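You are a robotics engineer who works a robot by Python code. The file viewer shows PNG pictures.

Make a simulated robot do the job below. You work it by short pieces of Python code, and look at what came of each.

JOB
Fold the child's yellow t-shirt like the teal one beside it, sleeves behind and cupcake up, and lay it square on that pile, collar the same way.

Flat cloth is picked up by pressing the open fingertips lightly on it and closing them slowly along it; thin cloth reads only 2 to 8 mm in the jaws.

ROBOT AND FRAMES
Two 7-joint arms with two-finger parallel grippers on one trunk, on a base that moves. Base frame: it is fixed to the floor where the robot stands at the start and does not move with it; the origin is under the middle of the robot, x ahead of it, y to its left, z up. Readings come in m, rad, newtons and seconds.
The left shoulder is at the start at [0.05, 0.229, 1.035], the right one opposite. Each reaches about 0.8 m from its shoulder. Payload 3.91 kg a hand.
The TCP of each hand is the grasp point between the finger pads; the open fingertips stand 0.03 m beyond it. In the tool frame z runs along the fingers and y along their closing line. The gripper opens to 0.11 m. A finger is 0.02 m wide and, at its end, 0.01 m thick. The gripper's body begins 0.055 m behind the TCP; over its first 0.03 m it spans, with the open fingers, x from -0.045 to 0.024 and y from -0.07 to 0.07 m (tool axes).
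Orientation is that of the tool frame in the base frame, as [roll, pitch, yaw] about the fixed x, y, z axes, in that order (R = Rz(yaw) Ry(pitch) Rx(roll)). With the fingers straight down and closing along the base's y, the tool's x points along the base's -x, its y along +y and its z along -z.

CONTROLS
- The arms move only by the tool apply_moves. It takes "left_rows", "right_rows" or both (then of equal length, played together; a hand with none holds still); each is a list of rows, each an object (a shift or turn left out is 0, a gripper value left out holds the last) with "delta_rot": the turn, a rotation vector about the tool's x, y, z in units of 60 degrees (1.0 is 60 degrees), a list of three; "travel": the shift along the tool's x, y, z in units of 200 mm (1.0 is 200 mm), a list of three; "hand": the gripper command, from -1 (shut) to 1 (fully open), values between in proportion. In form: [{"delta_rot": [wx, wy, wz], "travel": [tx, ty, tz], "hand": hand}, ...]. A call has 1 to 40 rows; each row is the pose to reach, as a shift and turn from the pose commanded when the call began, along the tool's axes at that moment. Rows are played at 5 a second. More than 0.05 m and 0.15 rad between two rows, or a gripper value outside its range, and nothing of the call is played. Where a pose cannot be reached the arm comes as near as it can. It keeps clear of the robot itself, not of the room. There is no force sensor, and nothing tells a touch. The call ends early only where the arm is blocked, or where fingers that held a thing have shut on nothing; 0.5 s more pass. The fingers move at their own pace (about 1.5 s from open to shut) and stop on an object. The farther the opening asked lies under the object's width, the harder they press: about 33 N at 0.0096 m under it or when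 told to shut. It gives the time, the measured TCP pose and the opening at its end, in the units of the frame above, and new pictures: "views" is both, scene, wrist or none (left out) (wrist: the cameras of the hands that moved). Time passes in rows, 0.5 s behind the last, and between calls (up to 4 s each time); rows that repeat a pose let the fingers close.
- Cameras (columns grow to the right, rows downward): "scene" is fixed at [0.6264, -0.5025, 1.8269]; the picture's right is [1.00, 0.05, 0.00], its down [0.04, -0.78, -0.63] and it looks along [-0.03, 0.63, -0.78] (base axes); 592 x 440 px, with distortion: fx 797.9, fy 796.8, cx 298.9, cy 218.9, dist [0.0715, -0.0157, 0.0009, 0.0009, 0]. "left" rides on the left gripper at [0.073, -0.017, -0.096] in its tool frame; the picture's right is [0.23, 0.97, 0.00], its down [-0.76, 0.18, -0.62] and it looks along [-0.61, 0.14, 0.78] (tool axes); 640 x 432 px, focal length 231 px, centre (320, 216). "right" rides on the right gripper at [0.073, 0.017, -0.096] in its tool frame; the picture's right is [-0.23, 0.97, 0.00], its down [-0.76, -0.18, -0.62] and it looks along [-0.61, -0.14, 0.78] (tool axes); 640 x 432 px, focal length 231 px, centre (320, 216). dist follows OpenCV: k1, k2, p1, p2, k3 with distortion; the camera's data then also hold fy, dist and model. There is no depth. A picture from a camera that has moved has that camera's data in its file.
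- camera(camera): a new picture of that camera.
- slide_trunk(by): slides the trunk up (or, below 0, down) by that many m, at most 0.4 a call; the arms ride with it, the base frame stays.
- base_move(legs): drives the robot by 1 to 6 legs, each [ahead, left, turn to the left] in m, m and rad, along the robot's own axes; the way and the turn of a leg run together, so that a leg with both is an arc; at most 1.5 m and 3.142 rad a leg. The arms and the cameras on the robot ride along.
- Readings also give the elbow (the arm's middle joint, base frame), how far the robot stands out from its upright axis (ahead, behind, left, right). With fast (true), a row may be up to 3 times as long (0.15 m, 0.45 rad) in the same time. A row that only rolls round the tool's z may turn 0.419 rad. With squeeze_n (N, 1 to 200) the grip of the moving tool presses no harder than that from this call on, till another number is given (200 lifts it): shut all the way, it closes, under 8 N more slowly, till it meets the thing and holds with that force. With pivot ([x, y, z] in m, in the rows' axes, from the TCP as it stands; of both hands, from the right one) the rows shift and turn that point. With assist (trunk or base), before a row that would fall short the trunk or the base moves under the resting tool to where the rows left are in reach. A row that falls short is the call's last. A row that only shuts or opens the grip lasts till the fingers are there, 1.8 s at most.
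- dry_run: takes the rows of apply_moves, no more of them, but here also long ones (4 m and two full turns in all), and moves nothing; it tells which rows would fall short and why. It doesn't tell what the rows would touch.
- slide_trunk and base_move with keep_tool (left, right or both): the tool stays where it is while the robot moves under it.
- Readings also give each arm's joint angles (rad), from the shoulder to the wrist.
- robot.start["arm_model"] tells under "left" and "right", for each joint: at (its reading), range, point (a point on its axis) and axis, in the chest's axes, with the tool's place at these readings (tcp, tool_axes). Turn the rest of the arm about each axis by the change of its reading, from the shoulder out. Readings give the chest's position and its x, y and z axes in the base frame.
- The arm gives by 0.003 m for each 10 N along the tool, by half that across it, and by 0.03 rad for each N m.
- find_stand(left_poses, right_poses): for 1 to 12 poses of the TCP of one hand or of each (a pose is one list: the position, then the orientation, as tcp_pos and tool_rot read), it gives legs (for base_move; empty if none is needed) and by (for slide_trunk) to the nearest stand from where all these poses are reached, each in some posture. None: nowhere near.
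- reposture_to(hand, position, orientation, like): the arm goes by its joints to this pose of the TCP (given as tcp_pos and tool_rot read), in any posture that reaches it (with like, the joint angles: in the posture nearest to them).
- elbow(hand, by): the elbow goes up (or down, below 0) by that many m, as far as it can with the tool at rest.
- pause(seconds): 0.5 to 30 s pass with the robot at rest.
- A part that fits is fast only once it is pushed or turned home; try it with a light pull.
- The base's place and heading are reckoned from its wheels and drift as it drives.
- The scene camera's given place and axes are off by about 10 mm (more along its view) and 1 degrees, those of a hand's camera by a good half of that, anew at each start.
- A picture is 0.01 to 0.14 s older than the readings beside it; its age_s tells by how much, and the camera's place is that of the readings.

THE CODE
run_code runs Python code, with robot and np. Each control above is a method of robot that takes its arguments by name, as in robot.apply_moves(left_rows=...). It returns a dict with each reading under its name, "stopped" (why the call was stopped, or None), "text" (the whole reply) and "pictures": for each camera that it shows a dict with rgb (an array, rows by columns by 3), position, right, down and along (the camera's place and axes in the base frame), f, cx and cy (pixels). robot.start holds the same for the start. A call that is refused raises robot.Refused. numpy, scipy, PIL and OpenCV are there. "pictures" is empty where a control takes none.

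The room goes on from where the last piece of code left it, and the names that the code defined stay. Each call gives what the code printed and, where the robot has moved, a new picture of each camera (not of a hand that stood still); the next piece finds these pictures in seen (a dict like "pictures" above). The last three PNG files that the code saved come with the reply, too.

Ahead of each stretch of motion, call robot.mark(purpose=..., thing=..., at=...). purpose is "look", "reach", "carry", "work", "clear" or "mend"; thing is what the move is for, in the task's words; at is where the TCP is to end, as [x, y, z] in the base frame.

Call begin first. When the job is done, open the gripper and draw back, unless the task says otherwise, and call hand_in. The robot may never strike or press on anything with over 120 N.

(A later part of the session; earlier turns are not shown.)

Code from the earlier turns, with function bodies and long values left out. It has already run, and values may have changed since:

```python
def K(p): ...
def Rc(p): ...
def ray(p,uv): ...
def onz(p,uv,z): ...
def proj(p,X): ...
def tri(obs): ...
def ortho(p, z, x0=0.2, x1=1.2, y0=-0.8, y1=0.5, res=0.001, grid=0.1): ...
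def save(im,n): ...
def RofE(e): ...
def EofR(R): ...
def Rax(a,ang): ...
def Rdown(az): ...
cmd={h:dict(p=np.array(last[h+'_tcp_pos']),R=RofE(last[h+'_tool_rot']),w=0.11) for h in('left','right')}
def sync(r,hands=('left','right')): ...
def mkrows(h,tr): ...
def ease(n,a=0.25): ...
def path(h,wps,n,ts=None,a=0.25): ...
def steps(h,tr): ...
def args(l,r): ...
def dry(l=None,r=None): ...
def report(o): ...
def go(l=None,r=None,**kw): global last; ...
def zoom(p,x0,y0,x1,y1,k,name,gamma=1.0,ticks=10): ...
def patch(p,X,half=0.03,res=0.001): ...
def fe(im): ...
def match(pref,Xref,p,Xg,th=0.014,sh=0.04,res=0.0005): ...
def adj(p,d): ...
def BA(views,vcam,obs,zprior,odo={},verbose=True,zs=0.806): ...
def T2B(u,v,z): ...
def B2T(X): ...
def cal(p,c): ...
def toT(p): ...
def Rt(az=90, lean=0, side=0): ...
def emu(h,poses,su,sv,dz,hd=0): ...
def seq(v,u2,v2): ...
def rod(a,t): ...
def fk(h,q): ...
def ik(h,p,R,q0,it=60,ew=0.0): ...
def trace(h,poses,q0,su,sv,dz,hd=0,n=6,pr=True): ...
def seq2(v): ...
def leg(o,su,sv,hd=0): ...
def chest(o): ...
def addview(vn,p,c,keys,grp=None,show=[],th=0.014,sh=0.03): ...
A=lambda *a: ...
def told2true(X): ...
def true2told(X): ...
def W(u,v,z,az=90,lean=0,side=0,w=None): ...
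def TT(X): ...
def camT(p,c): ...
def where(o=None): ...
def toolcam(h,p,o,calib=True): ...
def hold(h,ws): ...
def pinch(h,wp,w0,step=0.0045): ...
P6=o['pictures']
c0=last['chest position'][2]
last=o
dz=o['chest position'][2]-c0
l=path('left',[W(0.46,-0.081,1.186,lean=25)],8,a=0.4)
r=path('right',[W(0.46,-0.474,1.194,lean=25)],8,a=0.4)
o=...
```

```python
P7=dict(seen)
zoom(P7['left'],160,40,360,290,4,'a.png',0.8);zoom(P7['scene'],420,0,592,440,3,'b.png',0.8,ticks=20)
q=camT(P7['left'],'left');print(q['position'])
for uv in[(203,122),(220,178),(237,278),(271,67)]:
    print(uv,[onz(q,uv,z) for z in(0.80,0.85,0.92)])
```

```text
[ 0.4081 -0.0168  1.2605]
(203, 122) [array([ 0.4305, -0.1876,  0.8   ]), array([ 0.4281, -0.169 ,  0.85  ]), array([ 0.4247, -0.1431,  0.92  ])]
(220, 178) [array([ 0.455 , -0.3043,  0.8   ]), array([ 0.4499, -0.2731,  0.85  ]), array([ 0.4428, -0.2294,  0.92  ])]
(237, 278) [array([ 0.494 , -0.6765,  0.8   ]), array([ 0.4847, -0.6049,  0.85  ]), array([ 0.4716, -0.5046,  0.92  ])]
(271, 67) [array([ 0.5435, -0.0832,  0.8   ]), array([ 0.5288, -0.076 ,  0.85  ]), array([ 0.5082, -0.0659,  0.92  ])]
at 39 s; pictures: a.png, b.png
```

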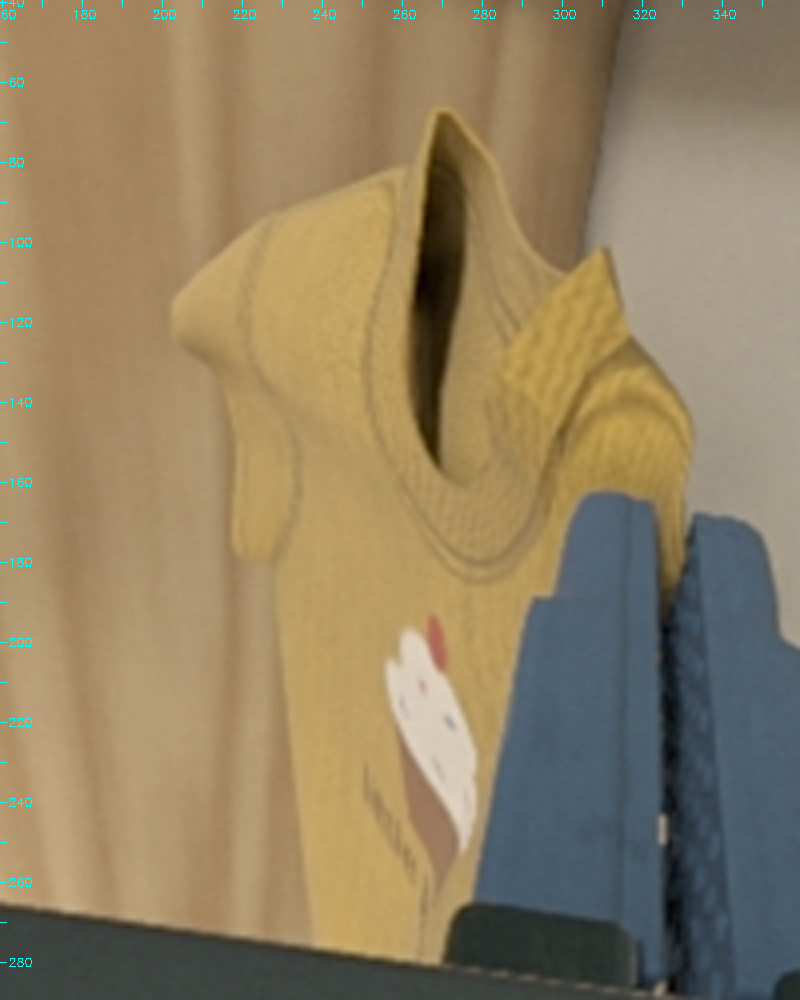

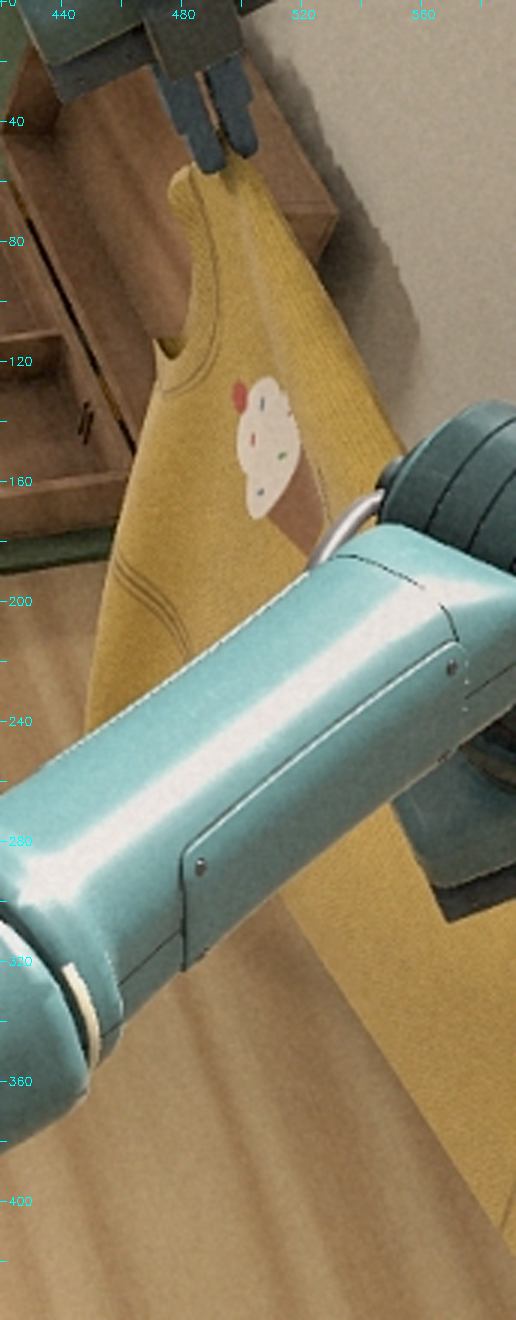

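```python
def lay(v,dz,pts): return [W(u,v,z+dz,lean=ln) for u,z,ln in pts]
p1=[(0.452,1.166,25),(0.40,1.135,25),(0.31,1.058,25),(0.24,0.992,24)]
p2=[(0.17,0.925,22),(0.11,0.868,21),(0.068,0.836,20)]
dry(path('left',lay(-0.081,0,p1+p2),30),path('right',lay(-0.474,0.008,p1+p2),30))
robot.mark(purpose="work",thing="yellow t-shirt",at=W(0.068,-0.081,0.836)[0].tolist())
l=path('left',lay(-0.081,0,p1),18);r=path('right',lay(-0.474,0.008,p1),18)
o=go(l,r,views='wrist');where()
```

```text
left 30 (np.float64(0.0229), 0.008)
right 30 (np.float64(0.0229), 0.008)
every row is in reach
stopped None clock 43.9 chest [0.2283, -0.0416, 1.2347]
left [0.6206 0.2808 0.9927] err mm [0.3885 0.0282 0.7   ] rot [-0.002  -0.0043  0.0008] w 0.0039 q [1.848, 0.908, -2.143, 2.1, 1.096, -1.042, -0.222] elbow [0.357, 0.468, 1.2799]
right [ 0.7151 -0.1006  0.9997] err mm [ 0.1655  0.042  -0.3   ] rot [-0.0032  0.0005 -0.0032] w 0.0043 q [1.918, 0.737, -2.197, 2.091, -1.997, 1.035, -0.079] elbow [0.6029, -0.3861, 1.306]
left table [ 0.2404 -0.0811  0.9927] cmd [ 0.24  -0.081  0.992]
right table [ 0.2402 -0.474   0.9997] cmd [ 0.24  -0.474  1.   ]
at 44 s; pictures: scene, right, left
```

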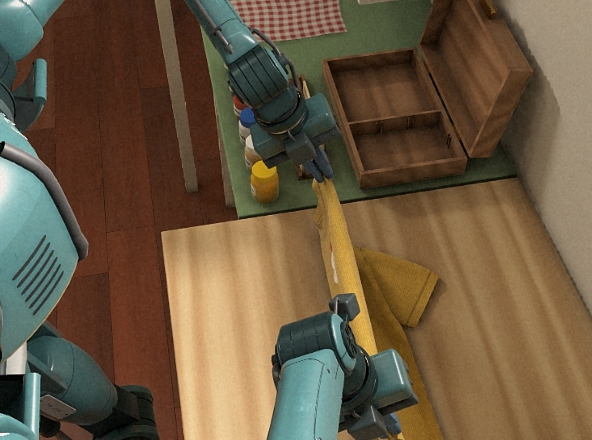

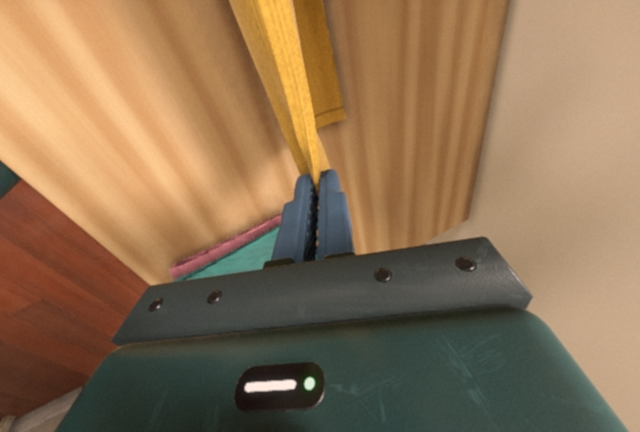

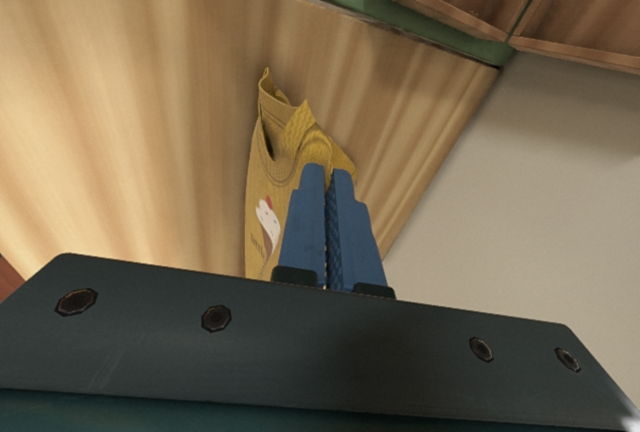

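```python
l=path('left',lay(-0.081,0,p2),15);r=path('right',lay(-0.474,0.008,p2),15)
o=go(l,r,views='wrist');where()
```

```text
stopped None clock 47.9 chest [0.2283, -0.0414, 1.235]
left [0.454  0.2398 0.8362] err mm [0.7177 0.4845 0.2   ] rot [ 0.003  -0.0039  0.0008] w 0.004 q [1.19, 1.005, -2.162, 2.323, 0.335, -1.161, 0.178] elbow [0.3181, 0.4779, 1.1581]
right [ 0.5488 -0.1425  0.8436] err mm [ 0.7947 -0.4016 -0.4   ] rot [ 0.0033 -0.0049 -0.0012] w 0.0043 q [1.264, 0.808, -2.218, 2.328, -2.751, 1.253, 0.34] elbow [0.5901, -0.4071, 1.1549]
left table [ 0.0688 -0.0807  0.8362] cmd [ 0.068 -0.081  0.836]
right table [ 0.0687 -0.4746  0.8436] cmd [ 0.068 -0.474  0.844]
at 48 s; pictures: scene, right, left
```

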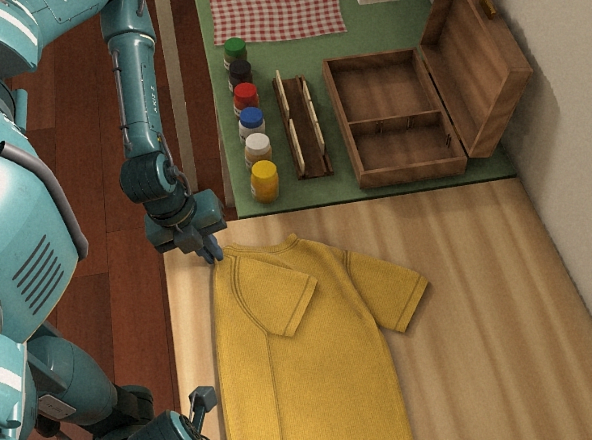

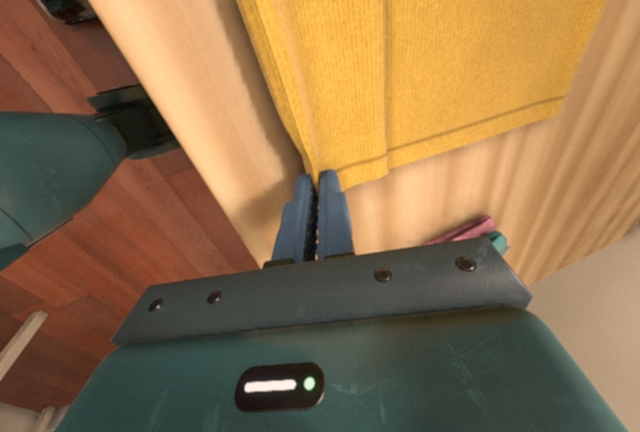

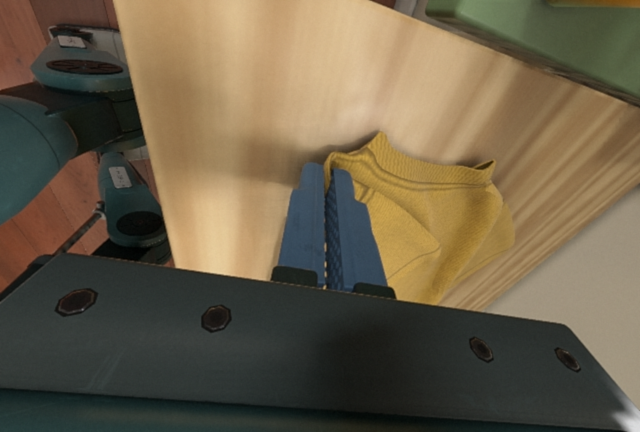

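```python
robot.mark(purpose="clear",thing="yellow t-shirt",at=W(0.28,-0.13,1.01)[0].tolist())
def rel(v,dz,v2,u2):
    return [W(0.066,v,0.843+dz,lean=20,w=0.030),W(0.064,v,0.875+dz,lean=14,w=0.034),W(0.13,v,0.95+dz,lean=5),W(u2,v2,1.01+dz,lean=0,w=0.04)]
def relpath(h,v,dz,v2,u2):
    first=[W(0.068,v,0.837+dz,lean=20,w=0.026)]
    w0=cmd[h]['w'];cmd[h]['w']=0.026
    t=first+path(h,rel(v,dz,v2,u2),16,ts=[0,0.06,0.22,0.55,1],a=0.3);cmd[h]['w']=w0
    return t
l=relpath('left',-0.081,0,-0.13,0.30);r=relpath('right',-0.474,0.008,-0.474,0.26)
for t in (l,r): t.insert(1,t[0])
o=dry(l,r)
if 'every row' in o['text']:
    o=go(l,r,views='wrist');where()
```

```text
left 18 (np.float64(0.0358), 0.05)
right 18 (np.float64(0.0299), 0.05)
every row is in reach
stopped None clock 56.9 chest [0.2281, -0.0417, 1.2364]
left [0.691  0.2482 1.0099] err mm [ 0.7471  0.522  -0.1   ] rot [-0.0043  0.0006 -0.0022] w 0.0394 q [1.649, 0.592, -1.803, 1.496, 1.655, -1.386, -0.688] elbow [0.4419, 0.4103, 1.2519]
right [ 0.7346 -0.0957  1.0186] err mm [0.2551 0.1215 0.6   ] rot [ 0.0001 -0.0004 -0.0012] w 0.0396 q [1.719, 0.686, -1.859, 1.702, -1.48, 1.367, -0.578] elbow [0.6189, -0.3672, 1.2678]
left table [ 0.3009 -0.1297  1.0099] cmd [ 0.3  -0.13  1.01]
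right table [ 0.2603 -0.4739  1.0186] cmd [ 0.26  -0.474  1.018]
at 57 s; pictures: scene, right, left
```

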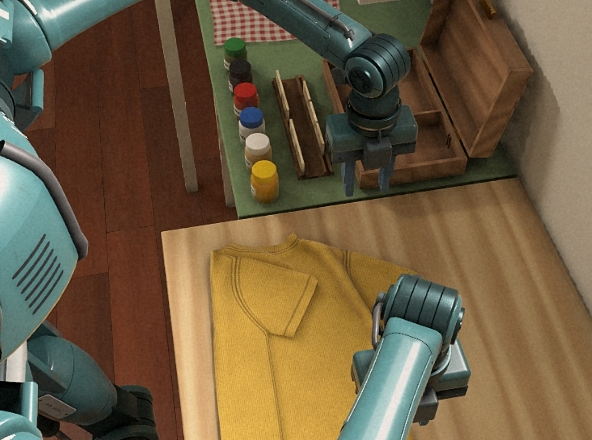

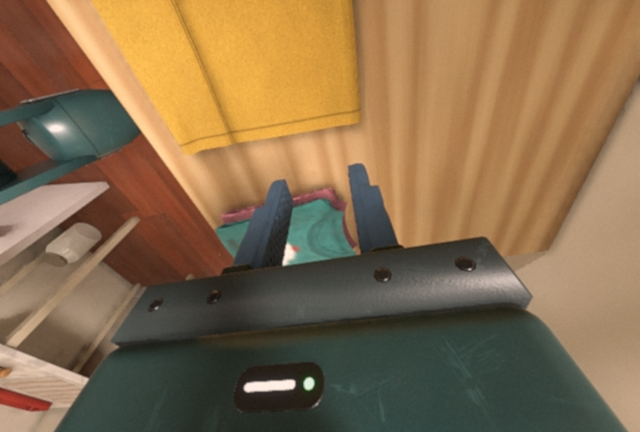

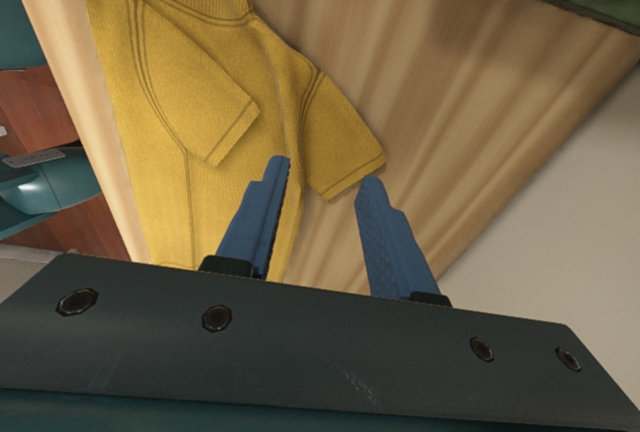

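```python
P8=dict(seen);P7b=robot.start
def top(p,c,z=0.802,u0=-0.02,u1=0.48,v0=-0.58,v1=0.02,res=0.0005,gamma=0.8):
    im=ortho(camT(p,c),z,u0,u1,v0,v1,res,0.05);return (255*(im/255.)**gamma).astype(np.uint8)
save(top(P8['scene'],'scene'),'a.png');save(top(P8['left'],'left'),'b.png');save(top(P8['right'],'right',0.806),'c.png')
```

```text
at 57 s; pictures: a.png, b.png, c.png
```

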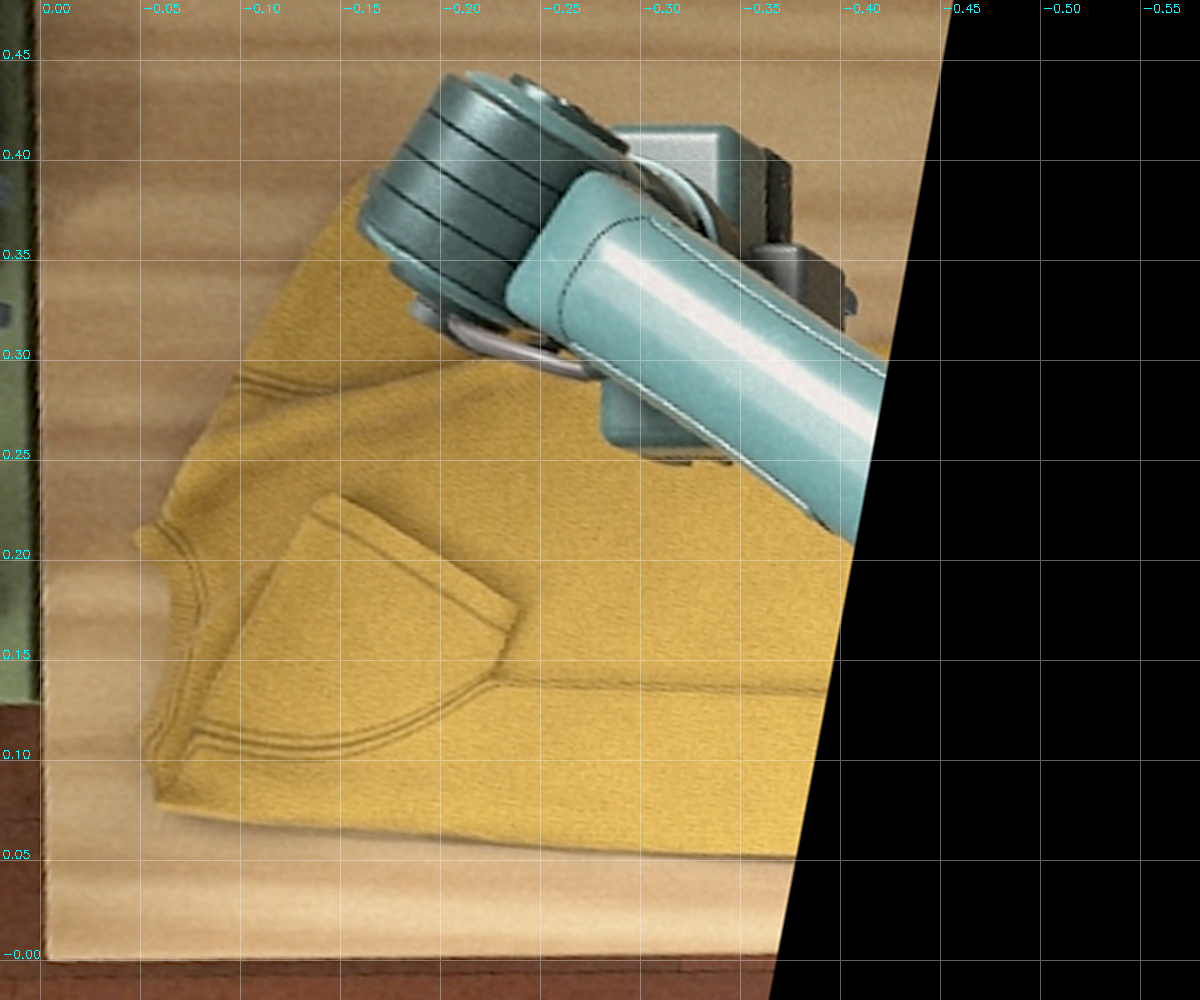

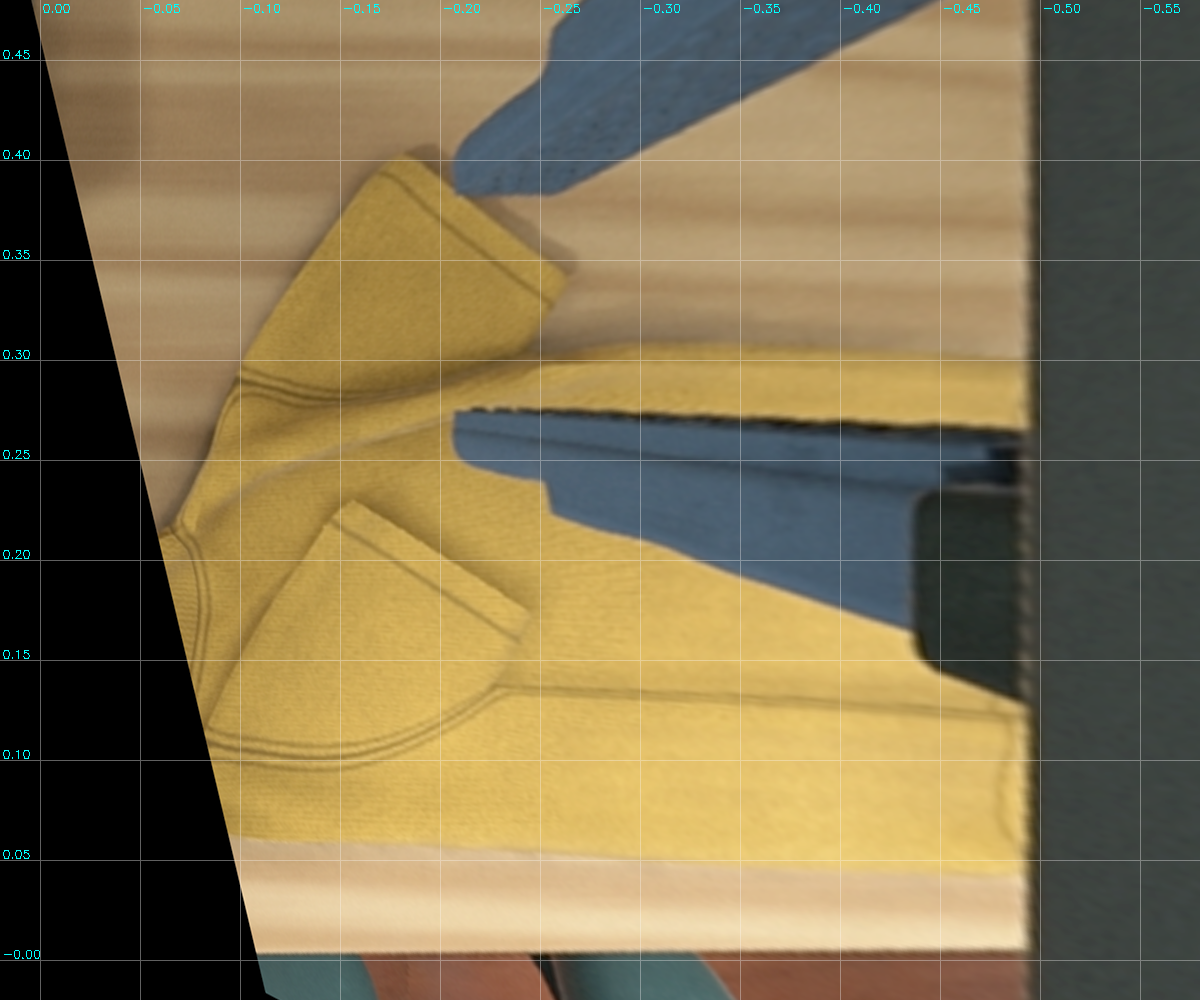

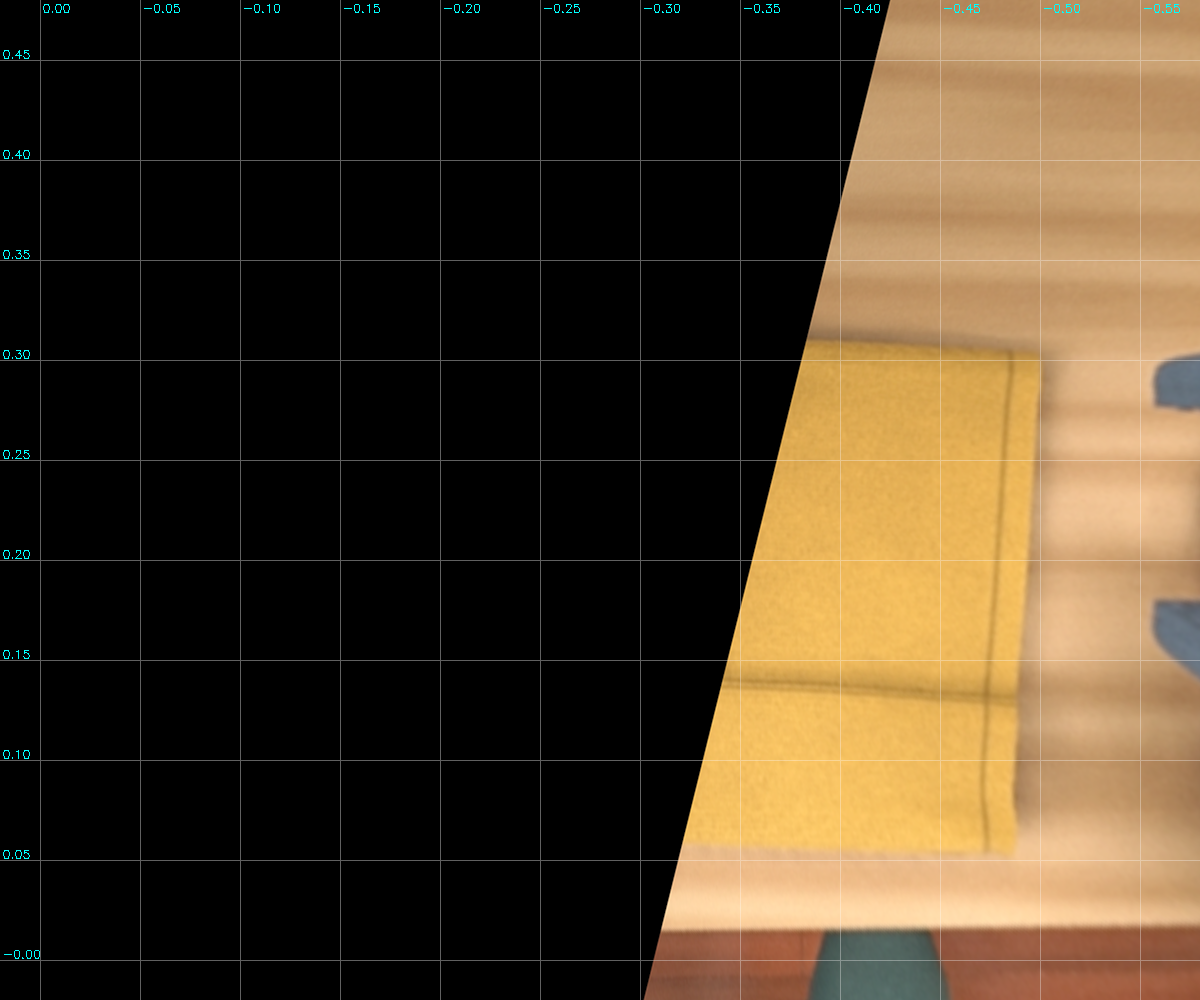

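```python
def trunk(by):
    global last
    o=robot.slide_trunk(by=by);last=o
    for h in cmd: cmd[h]['p']=cmd[h]['p']+[0,0,by]
    report(o);return o
def shift(t,dz): return [(p+[0,0,dz],R,w) for p,R,w in t]
Lp=[W(0.379,-0.184,0.86),W(0.379,-0.184,0.825),W(0.243,-0.165,0.95,lean=12),W(0.103,-0.154,0.84,lean=25)]
Rp=[W(0.286,-0.485,0.87),W(0.286,-0.485,0.833),W(0.227,-0.483,0.875,lean=12),W(0.176,-0.481,0.845,lean=25)]
o=robot.dry_run(**args(shift(Lp,0.07),shift(Rp,0.07)));print(o['text'])
if 'every row' in o['text']:
    robot.mark(purpose="reach",thing="yellow t-shirt's sleeve and hem corner",at=W(0.379,-0.184,0.826)[0].tolist())
    trunk(-0.07)
    l=path('left',[W(0.372,-0.18,0.895),W(0.379,-0.184,0.855,w=0.032)],9,a=0.35);r=path('right',[W(0.284,-0.484,0.90),W(0.286,-0.485,0.863,w=0.032)],9,a=0.35)
    o=go(l,r,views='both');where();P9=o['pictures']
    save(top(P9['left'],'left',0.801,0.25,0.45,-0.30,-0.06,0.00025),'b.png');save(top(P9['right'],'right',0.808,0.18,0.38,-0.56,-0.36,0.00025),'c.png')
```

```text
every row is in reach
stopped None clock 58.3 chest [0.2282, -0.0414, 1.1631]
left [0.691  0.2483 0.9415] err mm [0.7471 0.622  1.5   ] rot [-0.0025 -0.0023 -0.0022] w 0.0394 q [1.669, 0.592, -1.819, 1.497, 1.67, -1.382, -0.689] elbow [0.4421, 0.4098, 1.1851]
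right [ 0.7348 -0.0956  0.9491] err mm [0.4551 0.2215 1.1   ] rot [ 0.0004 -0.0015 -0.0012] w 0.0396 q [1.738, 0.684, -1.873, 1.705, -1.468, 1.36, -0.578] elbow [0.6188, -0.3672, 1.199]
stopped None clock 60.7 chest [0.2284, -0.0415, 1.1637]
left [0.7807 0.2145 0.8553] err mm [0.7607 0.1891 0.3   ] rot [ 0.0033 -0.0008 -0.0022] w 0.0331 q [1.461, 0.199, -1.824, 0.848, 1.67, -1.295, -0.927] elbow [0.507, 0.3081, 1.1248]
right [ 0.763  -0.1002  0.863 ] err mm [0.7703 0.0306 0.    ] rot [-0.0028  0.003  -0.0012] w 0.0312 q [1.566, 0.621, -1.916, 1.518, -1.555, 1.223, -0.672] elbow [0.6281, -0.348, 1.156]
left table [ 0.3798 -0.184   0.8553] cmd [ 0.379 -0.184  0.855]
right table [ 0.2868 -0.4852  0.863 ] cmd [ 0.286 -0.485  0.863]
at 61 s; pictures: scene, right, left, b.png, c.png
```

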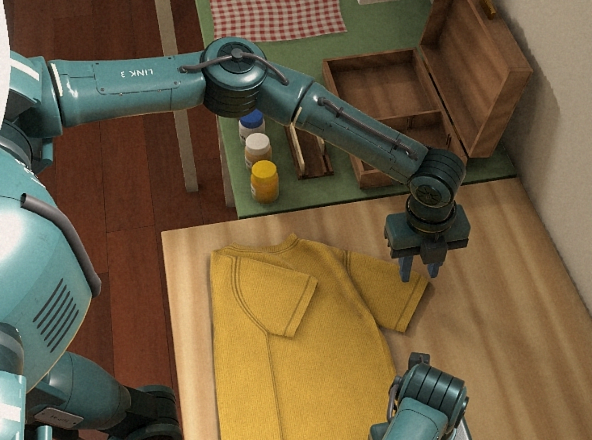

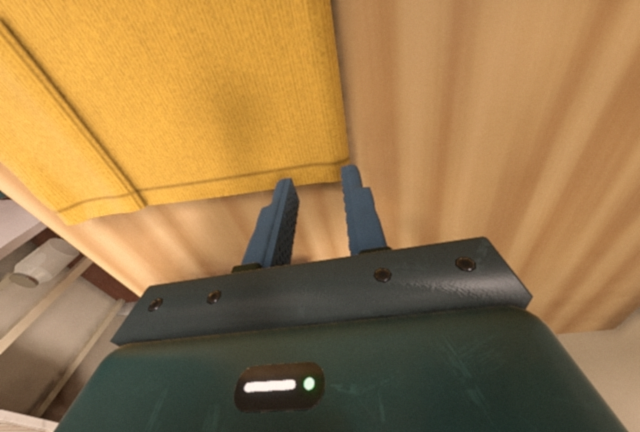

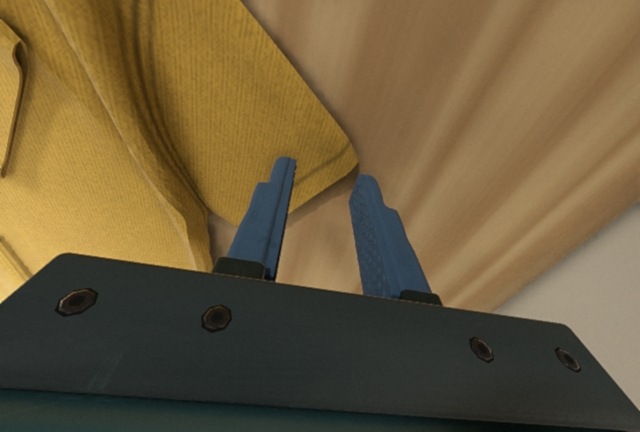

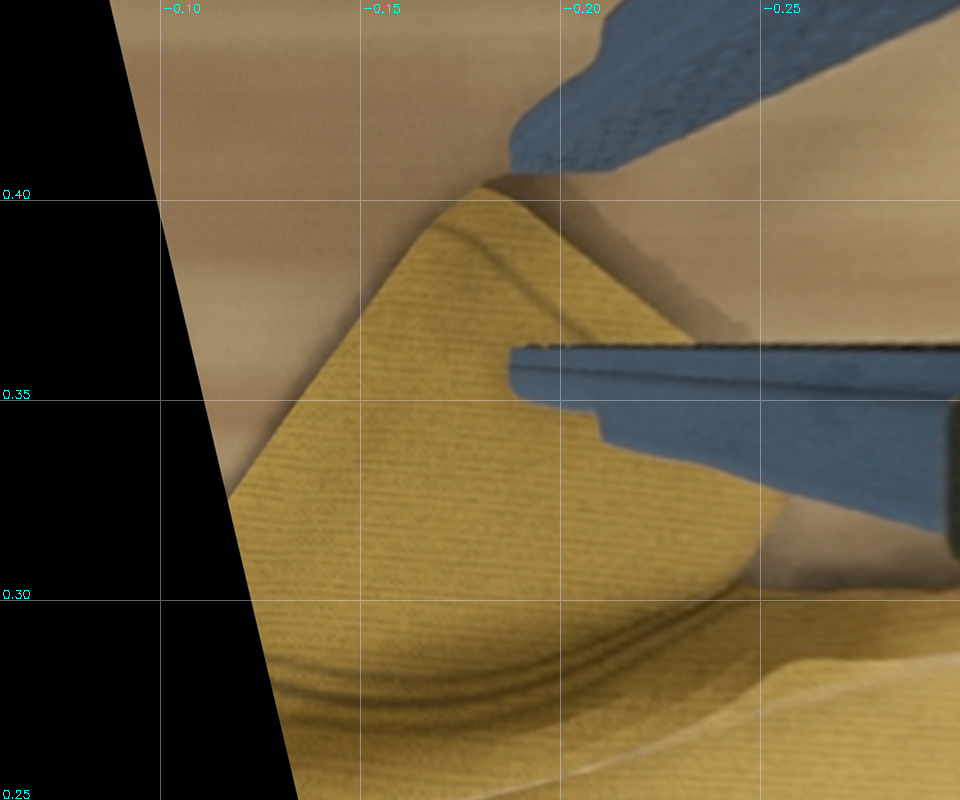

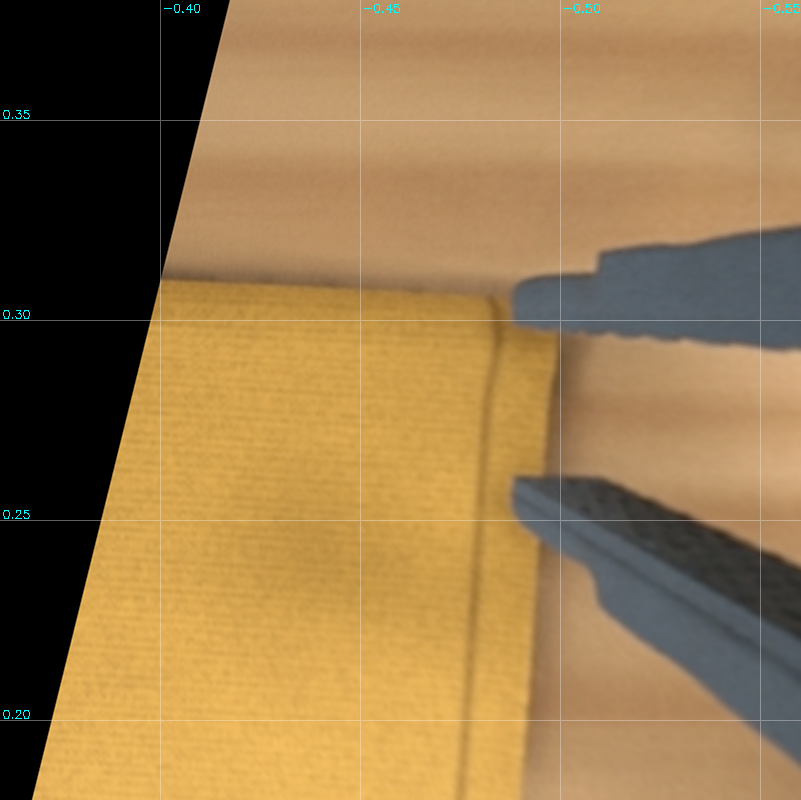

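```python
robot.mark(purpose="reach",thing="yellow t-shirt's sleeve and hem corner",at=W(0.377,-0.181,0.826)[0].tolist())
gl=W(0.377,-0.181,0.8248);gr=W(0.286,-0.483,0.8332)
o=go(path('left',[gl],5,a=0.4),path('right',[gr],5,a=0.4));where()
lag=[o[h+'_tcp_pos'][2]-cmd[h]['p'][2] for h in('left','right')];print(lag)
def close(h,ws):
    return [(cmd[h]['p'].copy(),cmd[h]['R'].copy(),w) for w in ws]
if min(lag)>0.0012 and max(lag)<0.0055:
    ws=[0.026,0.019,0.012,0.0]
    o=go(close('left',ws),close('right',ws),views='wrist')
```

```text
stopped None clock 62.3 chest [0.2274, -0.0416, 1.1639]
left [0.7786 0.2165 0.8283] err mm [ 1.3248 -0.2404  3.5   ] rot [ 0.0023 -0.0011 -0.0022] w 0.0302 q [1.407, 0.185, -1.822, 0.801, 1.648, -1.258, -0.949] elbow [0.506, 0.303, 1.1091]
right [ 0.7622 -0.0988  0.8351] err mm [ 0.4524 -0.5105  1.9   ] rot [-0.0023  0.0011 -0.0022] w 0.0311 q [1.51, 0.599, -1.93, 1.478, -1.587, 1.178, -0.672] elbow [0.6289, -0.341, 1.1411]
left table [ 0.3782 -0.1816  0.8283] cmd [ 0.377  -0.181   0.8248]
right table [ 0.2863 -0.4836  0.8351] cmd [ 0.286  -0.483   0.8332]
[np.float64(0.0035000000000000586), np.float64(0.0018999999999999018)]
stopped None clock 64.7 chest [0.2275, -0.0415, 1.1638]
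left [0.7788 0.2167 0.8284] err mm [ 1.5248 -0.0404  3.6   ] rot [-0.0016 -0.002  -0.0022] w 0.0022 q [1.407, 0.187, -1.819, 0.803, 1.648, -1.257, -0.953] elbow [0.5059, 0.3042, 1.108]
right [ 0.7623 -0.0983  0.8352] err mm [ 0.5524 -0.0105  2.    ] rot [-0.0033 -0.0076 -0.0022] w 0.0023 q [1.511, 0.599, -1.932, 1.485, -1.597, 1.175, -0.663] elbow [0.6289, -0.341, 1.1411]
at 65 s; pictures: scene, right, left
```

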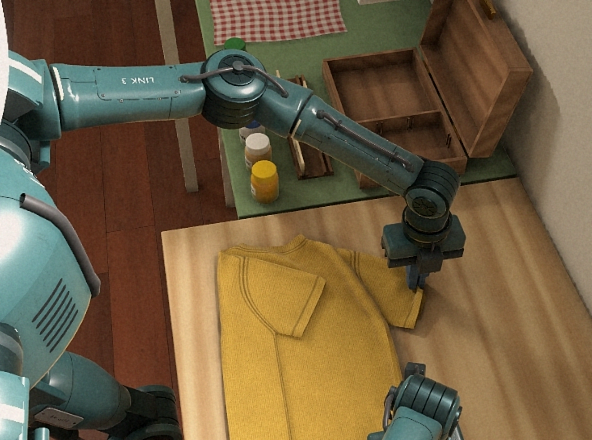

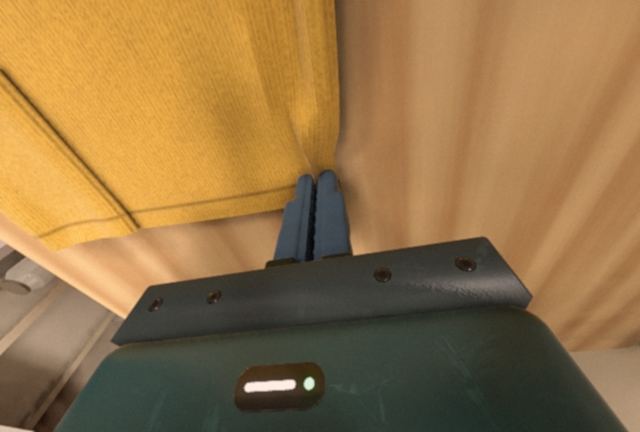

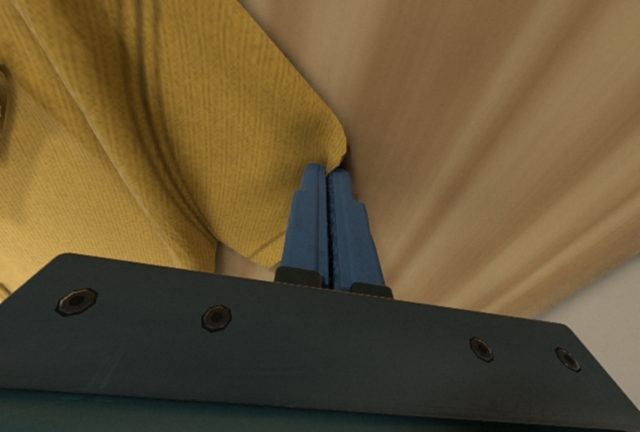

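```python
P10=dict(seen)
zoom(P10['left'],240,90,400,280,5,'b.png',0.6)
zoom(P10['right'],240,110,400,260,5,'c.png',0.6)
save(top(P10['scene'],'scene'),'a.png')
```

```text
at 65 s; pictures: b.png, c.png, a.png
```

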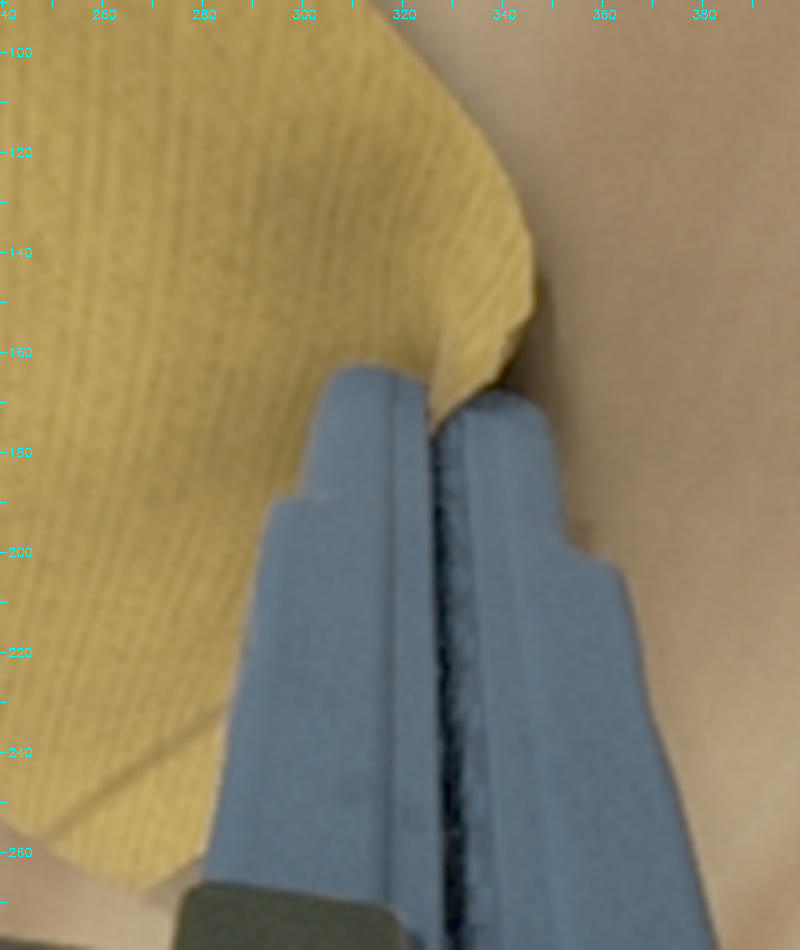

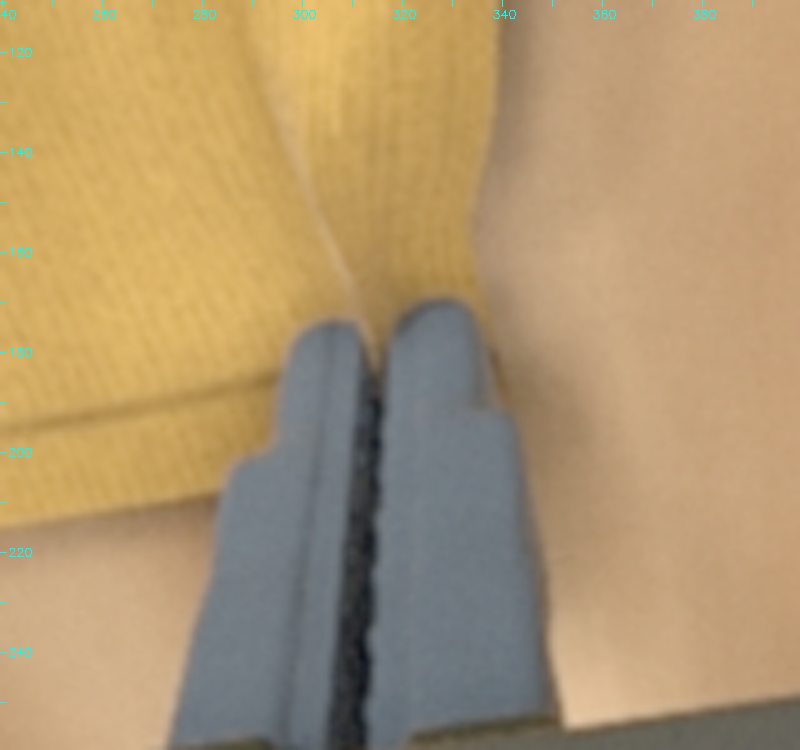

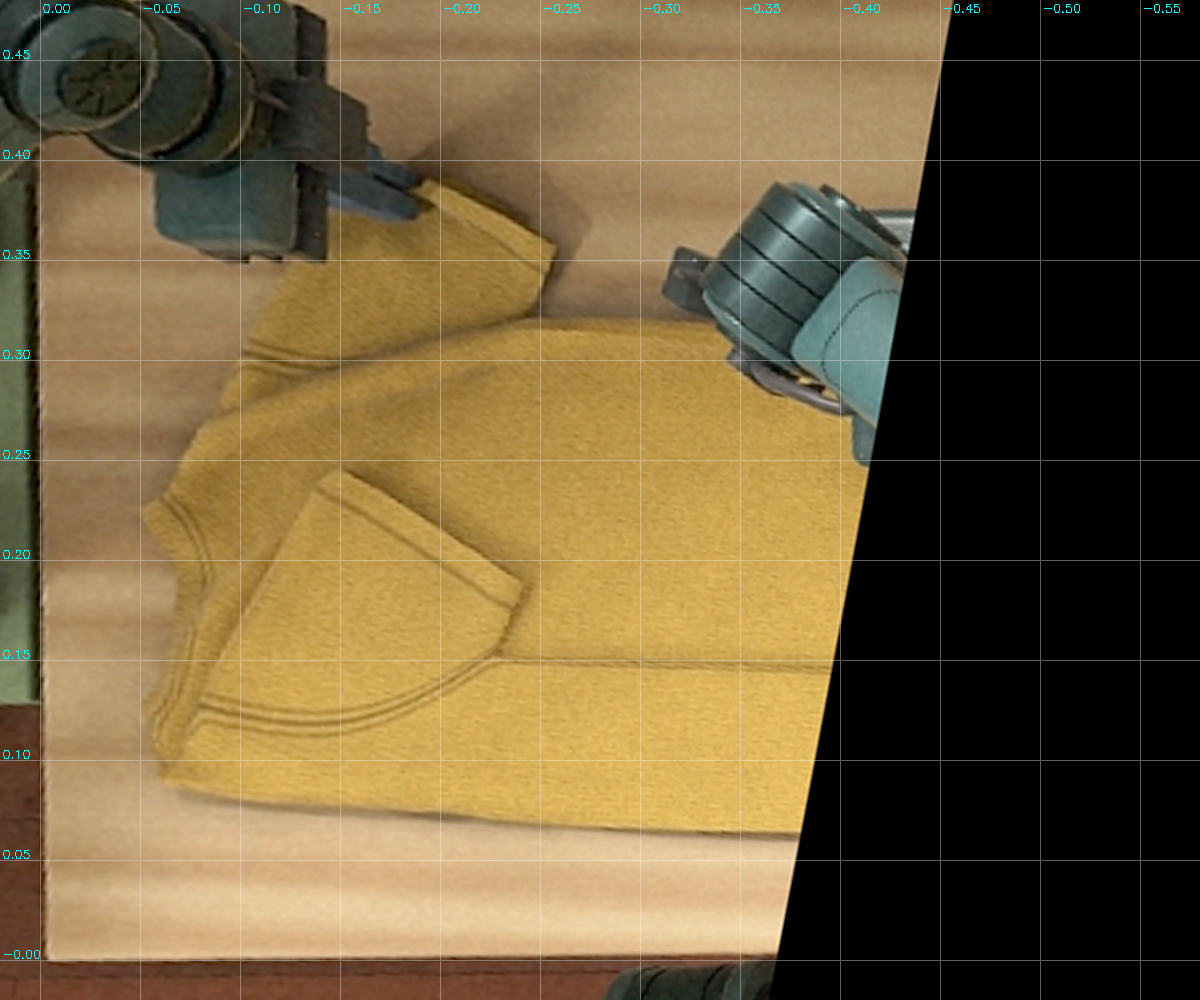

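```python
ZC={'left':0.7980,'right':0.8055}  # told height of the fingertips when they touch
def F(h,u,v,ht,az=90,lean=0,side=0,w=None):
    R=Rt(az,lean,side);p=np.array([u,v,ZC[h]+ht])-0.03*R[:,2]
    return W(*p,az,lean,side,w)
La=[(0.366,-0.178,0.04,3),(0.325,-0.172,0.085,7),(0.255,-0.165,0.105,12)];Lb=[(0.19,-0.158,0.08,18),(0.145,-0.154,0.04,23),(0.130,-0.153,0.014,25)]
Ra=[(0.281,-0.483,0.016,3),(0.265,-0.482,0.033,7),(0.24,-0.481,0.041,12)];Rb=[(0.218,-0.480,0.033,18),(0.204,-0.479,0.019,23),(0.199,-0.479,0.010,25)]
mk=lambda h,L_:[F(h,u,v,ht,lean=ln) for u,v,ht,ln in L_]
robot.mark(purpose="work",thing="yellow t-shirt's second side and sleeve",at=mk('left',Lb)[-1][0].tolist())
ts=[0,0.27,0.62,1]
o=go(path('left',mk('left',La),13,ts=ts),path('right',mk('right',Ra),13,ts=ts),views='wrist');where()
```

```text
stopped None clock 67.8 chest [0.2284, -0.0415, 1.1629]
left [0.6502 0.2015 0.9325] err mm [1.238  0.1397 0.1556] rot [-0.0043  0.0008 -0.0002] w 0.0021 q [1.716, 0.639, -1.892, 1.874, 1.41, -1.243, -0.304] elbow [0.43, 0.42, 1.1941]
right [ 0.7109 -0.1094  0.8757] err mm [ 0.3318 -0.461  -0.1444] rot [-0.0007  0.0028 -0.0042] w 0.0022 q [1.628, 0.777, -1.977, 1.934, -1.876, 1.141, -0.316] elbow [0.609, -0.3919, 1.1682]
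left table [ 0.25   -0.1652  0.9325] cmd [ 0.2488 -0.165   0.9323]
right table [ 0.234  -0.4815  0.8757] cmd [ 0.2338 -0.481   0.8758]
at 68 s; pictures: scene, right, left
```

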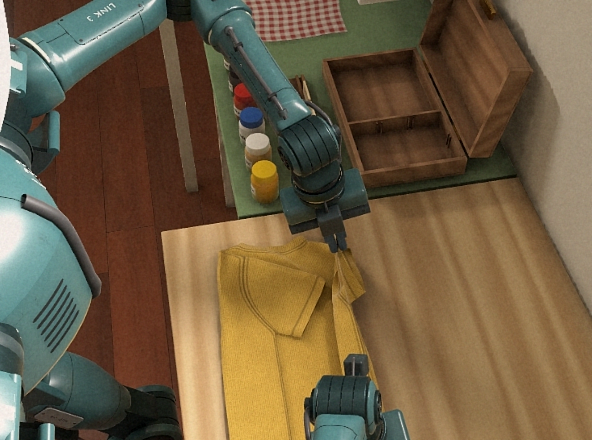

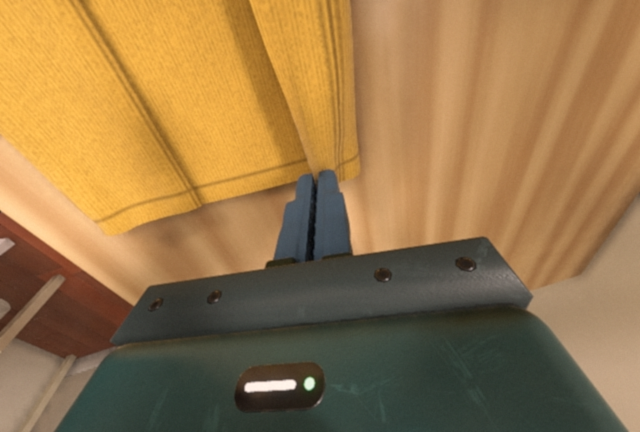

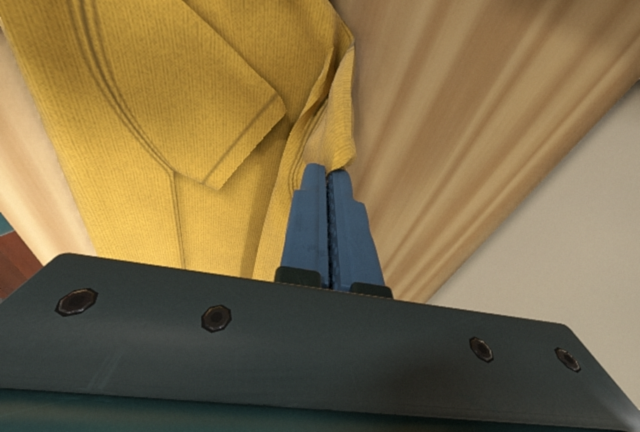

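```python
P11=dict(seen)
zoom(P11['scene'],200,200,420,440,4,'a.png',0.7)
save(top(P11['right'],'right',0.812,0.02,0.36,-0.56,-0.30,0.0004),'c.png')
zoom(P11['left'],200,0,420,280,4,'b.png',0.7)
```

```text
at 68 s; pictures: a.png, c.png, b.png
```

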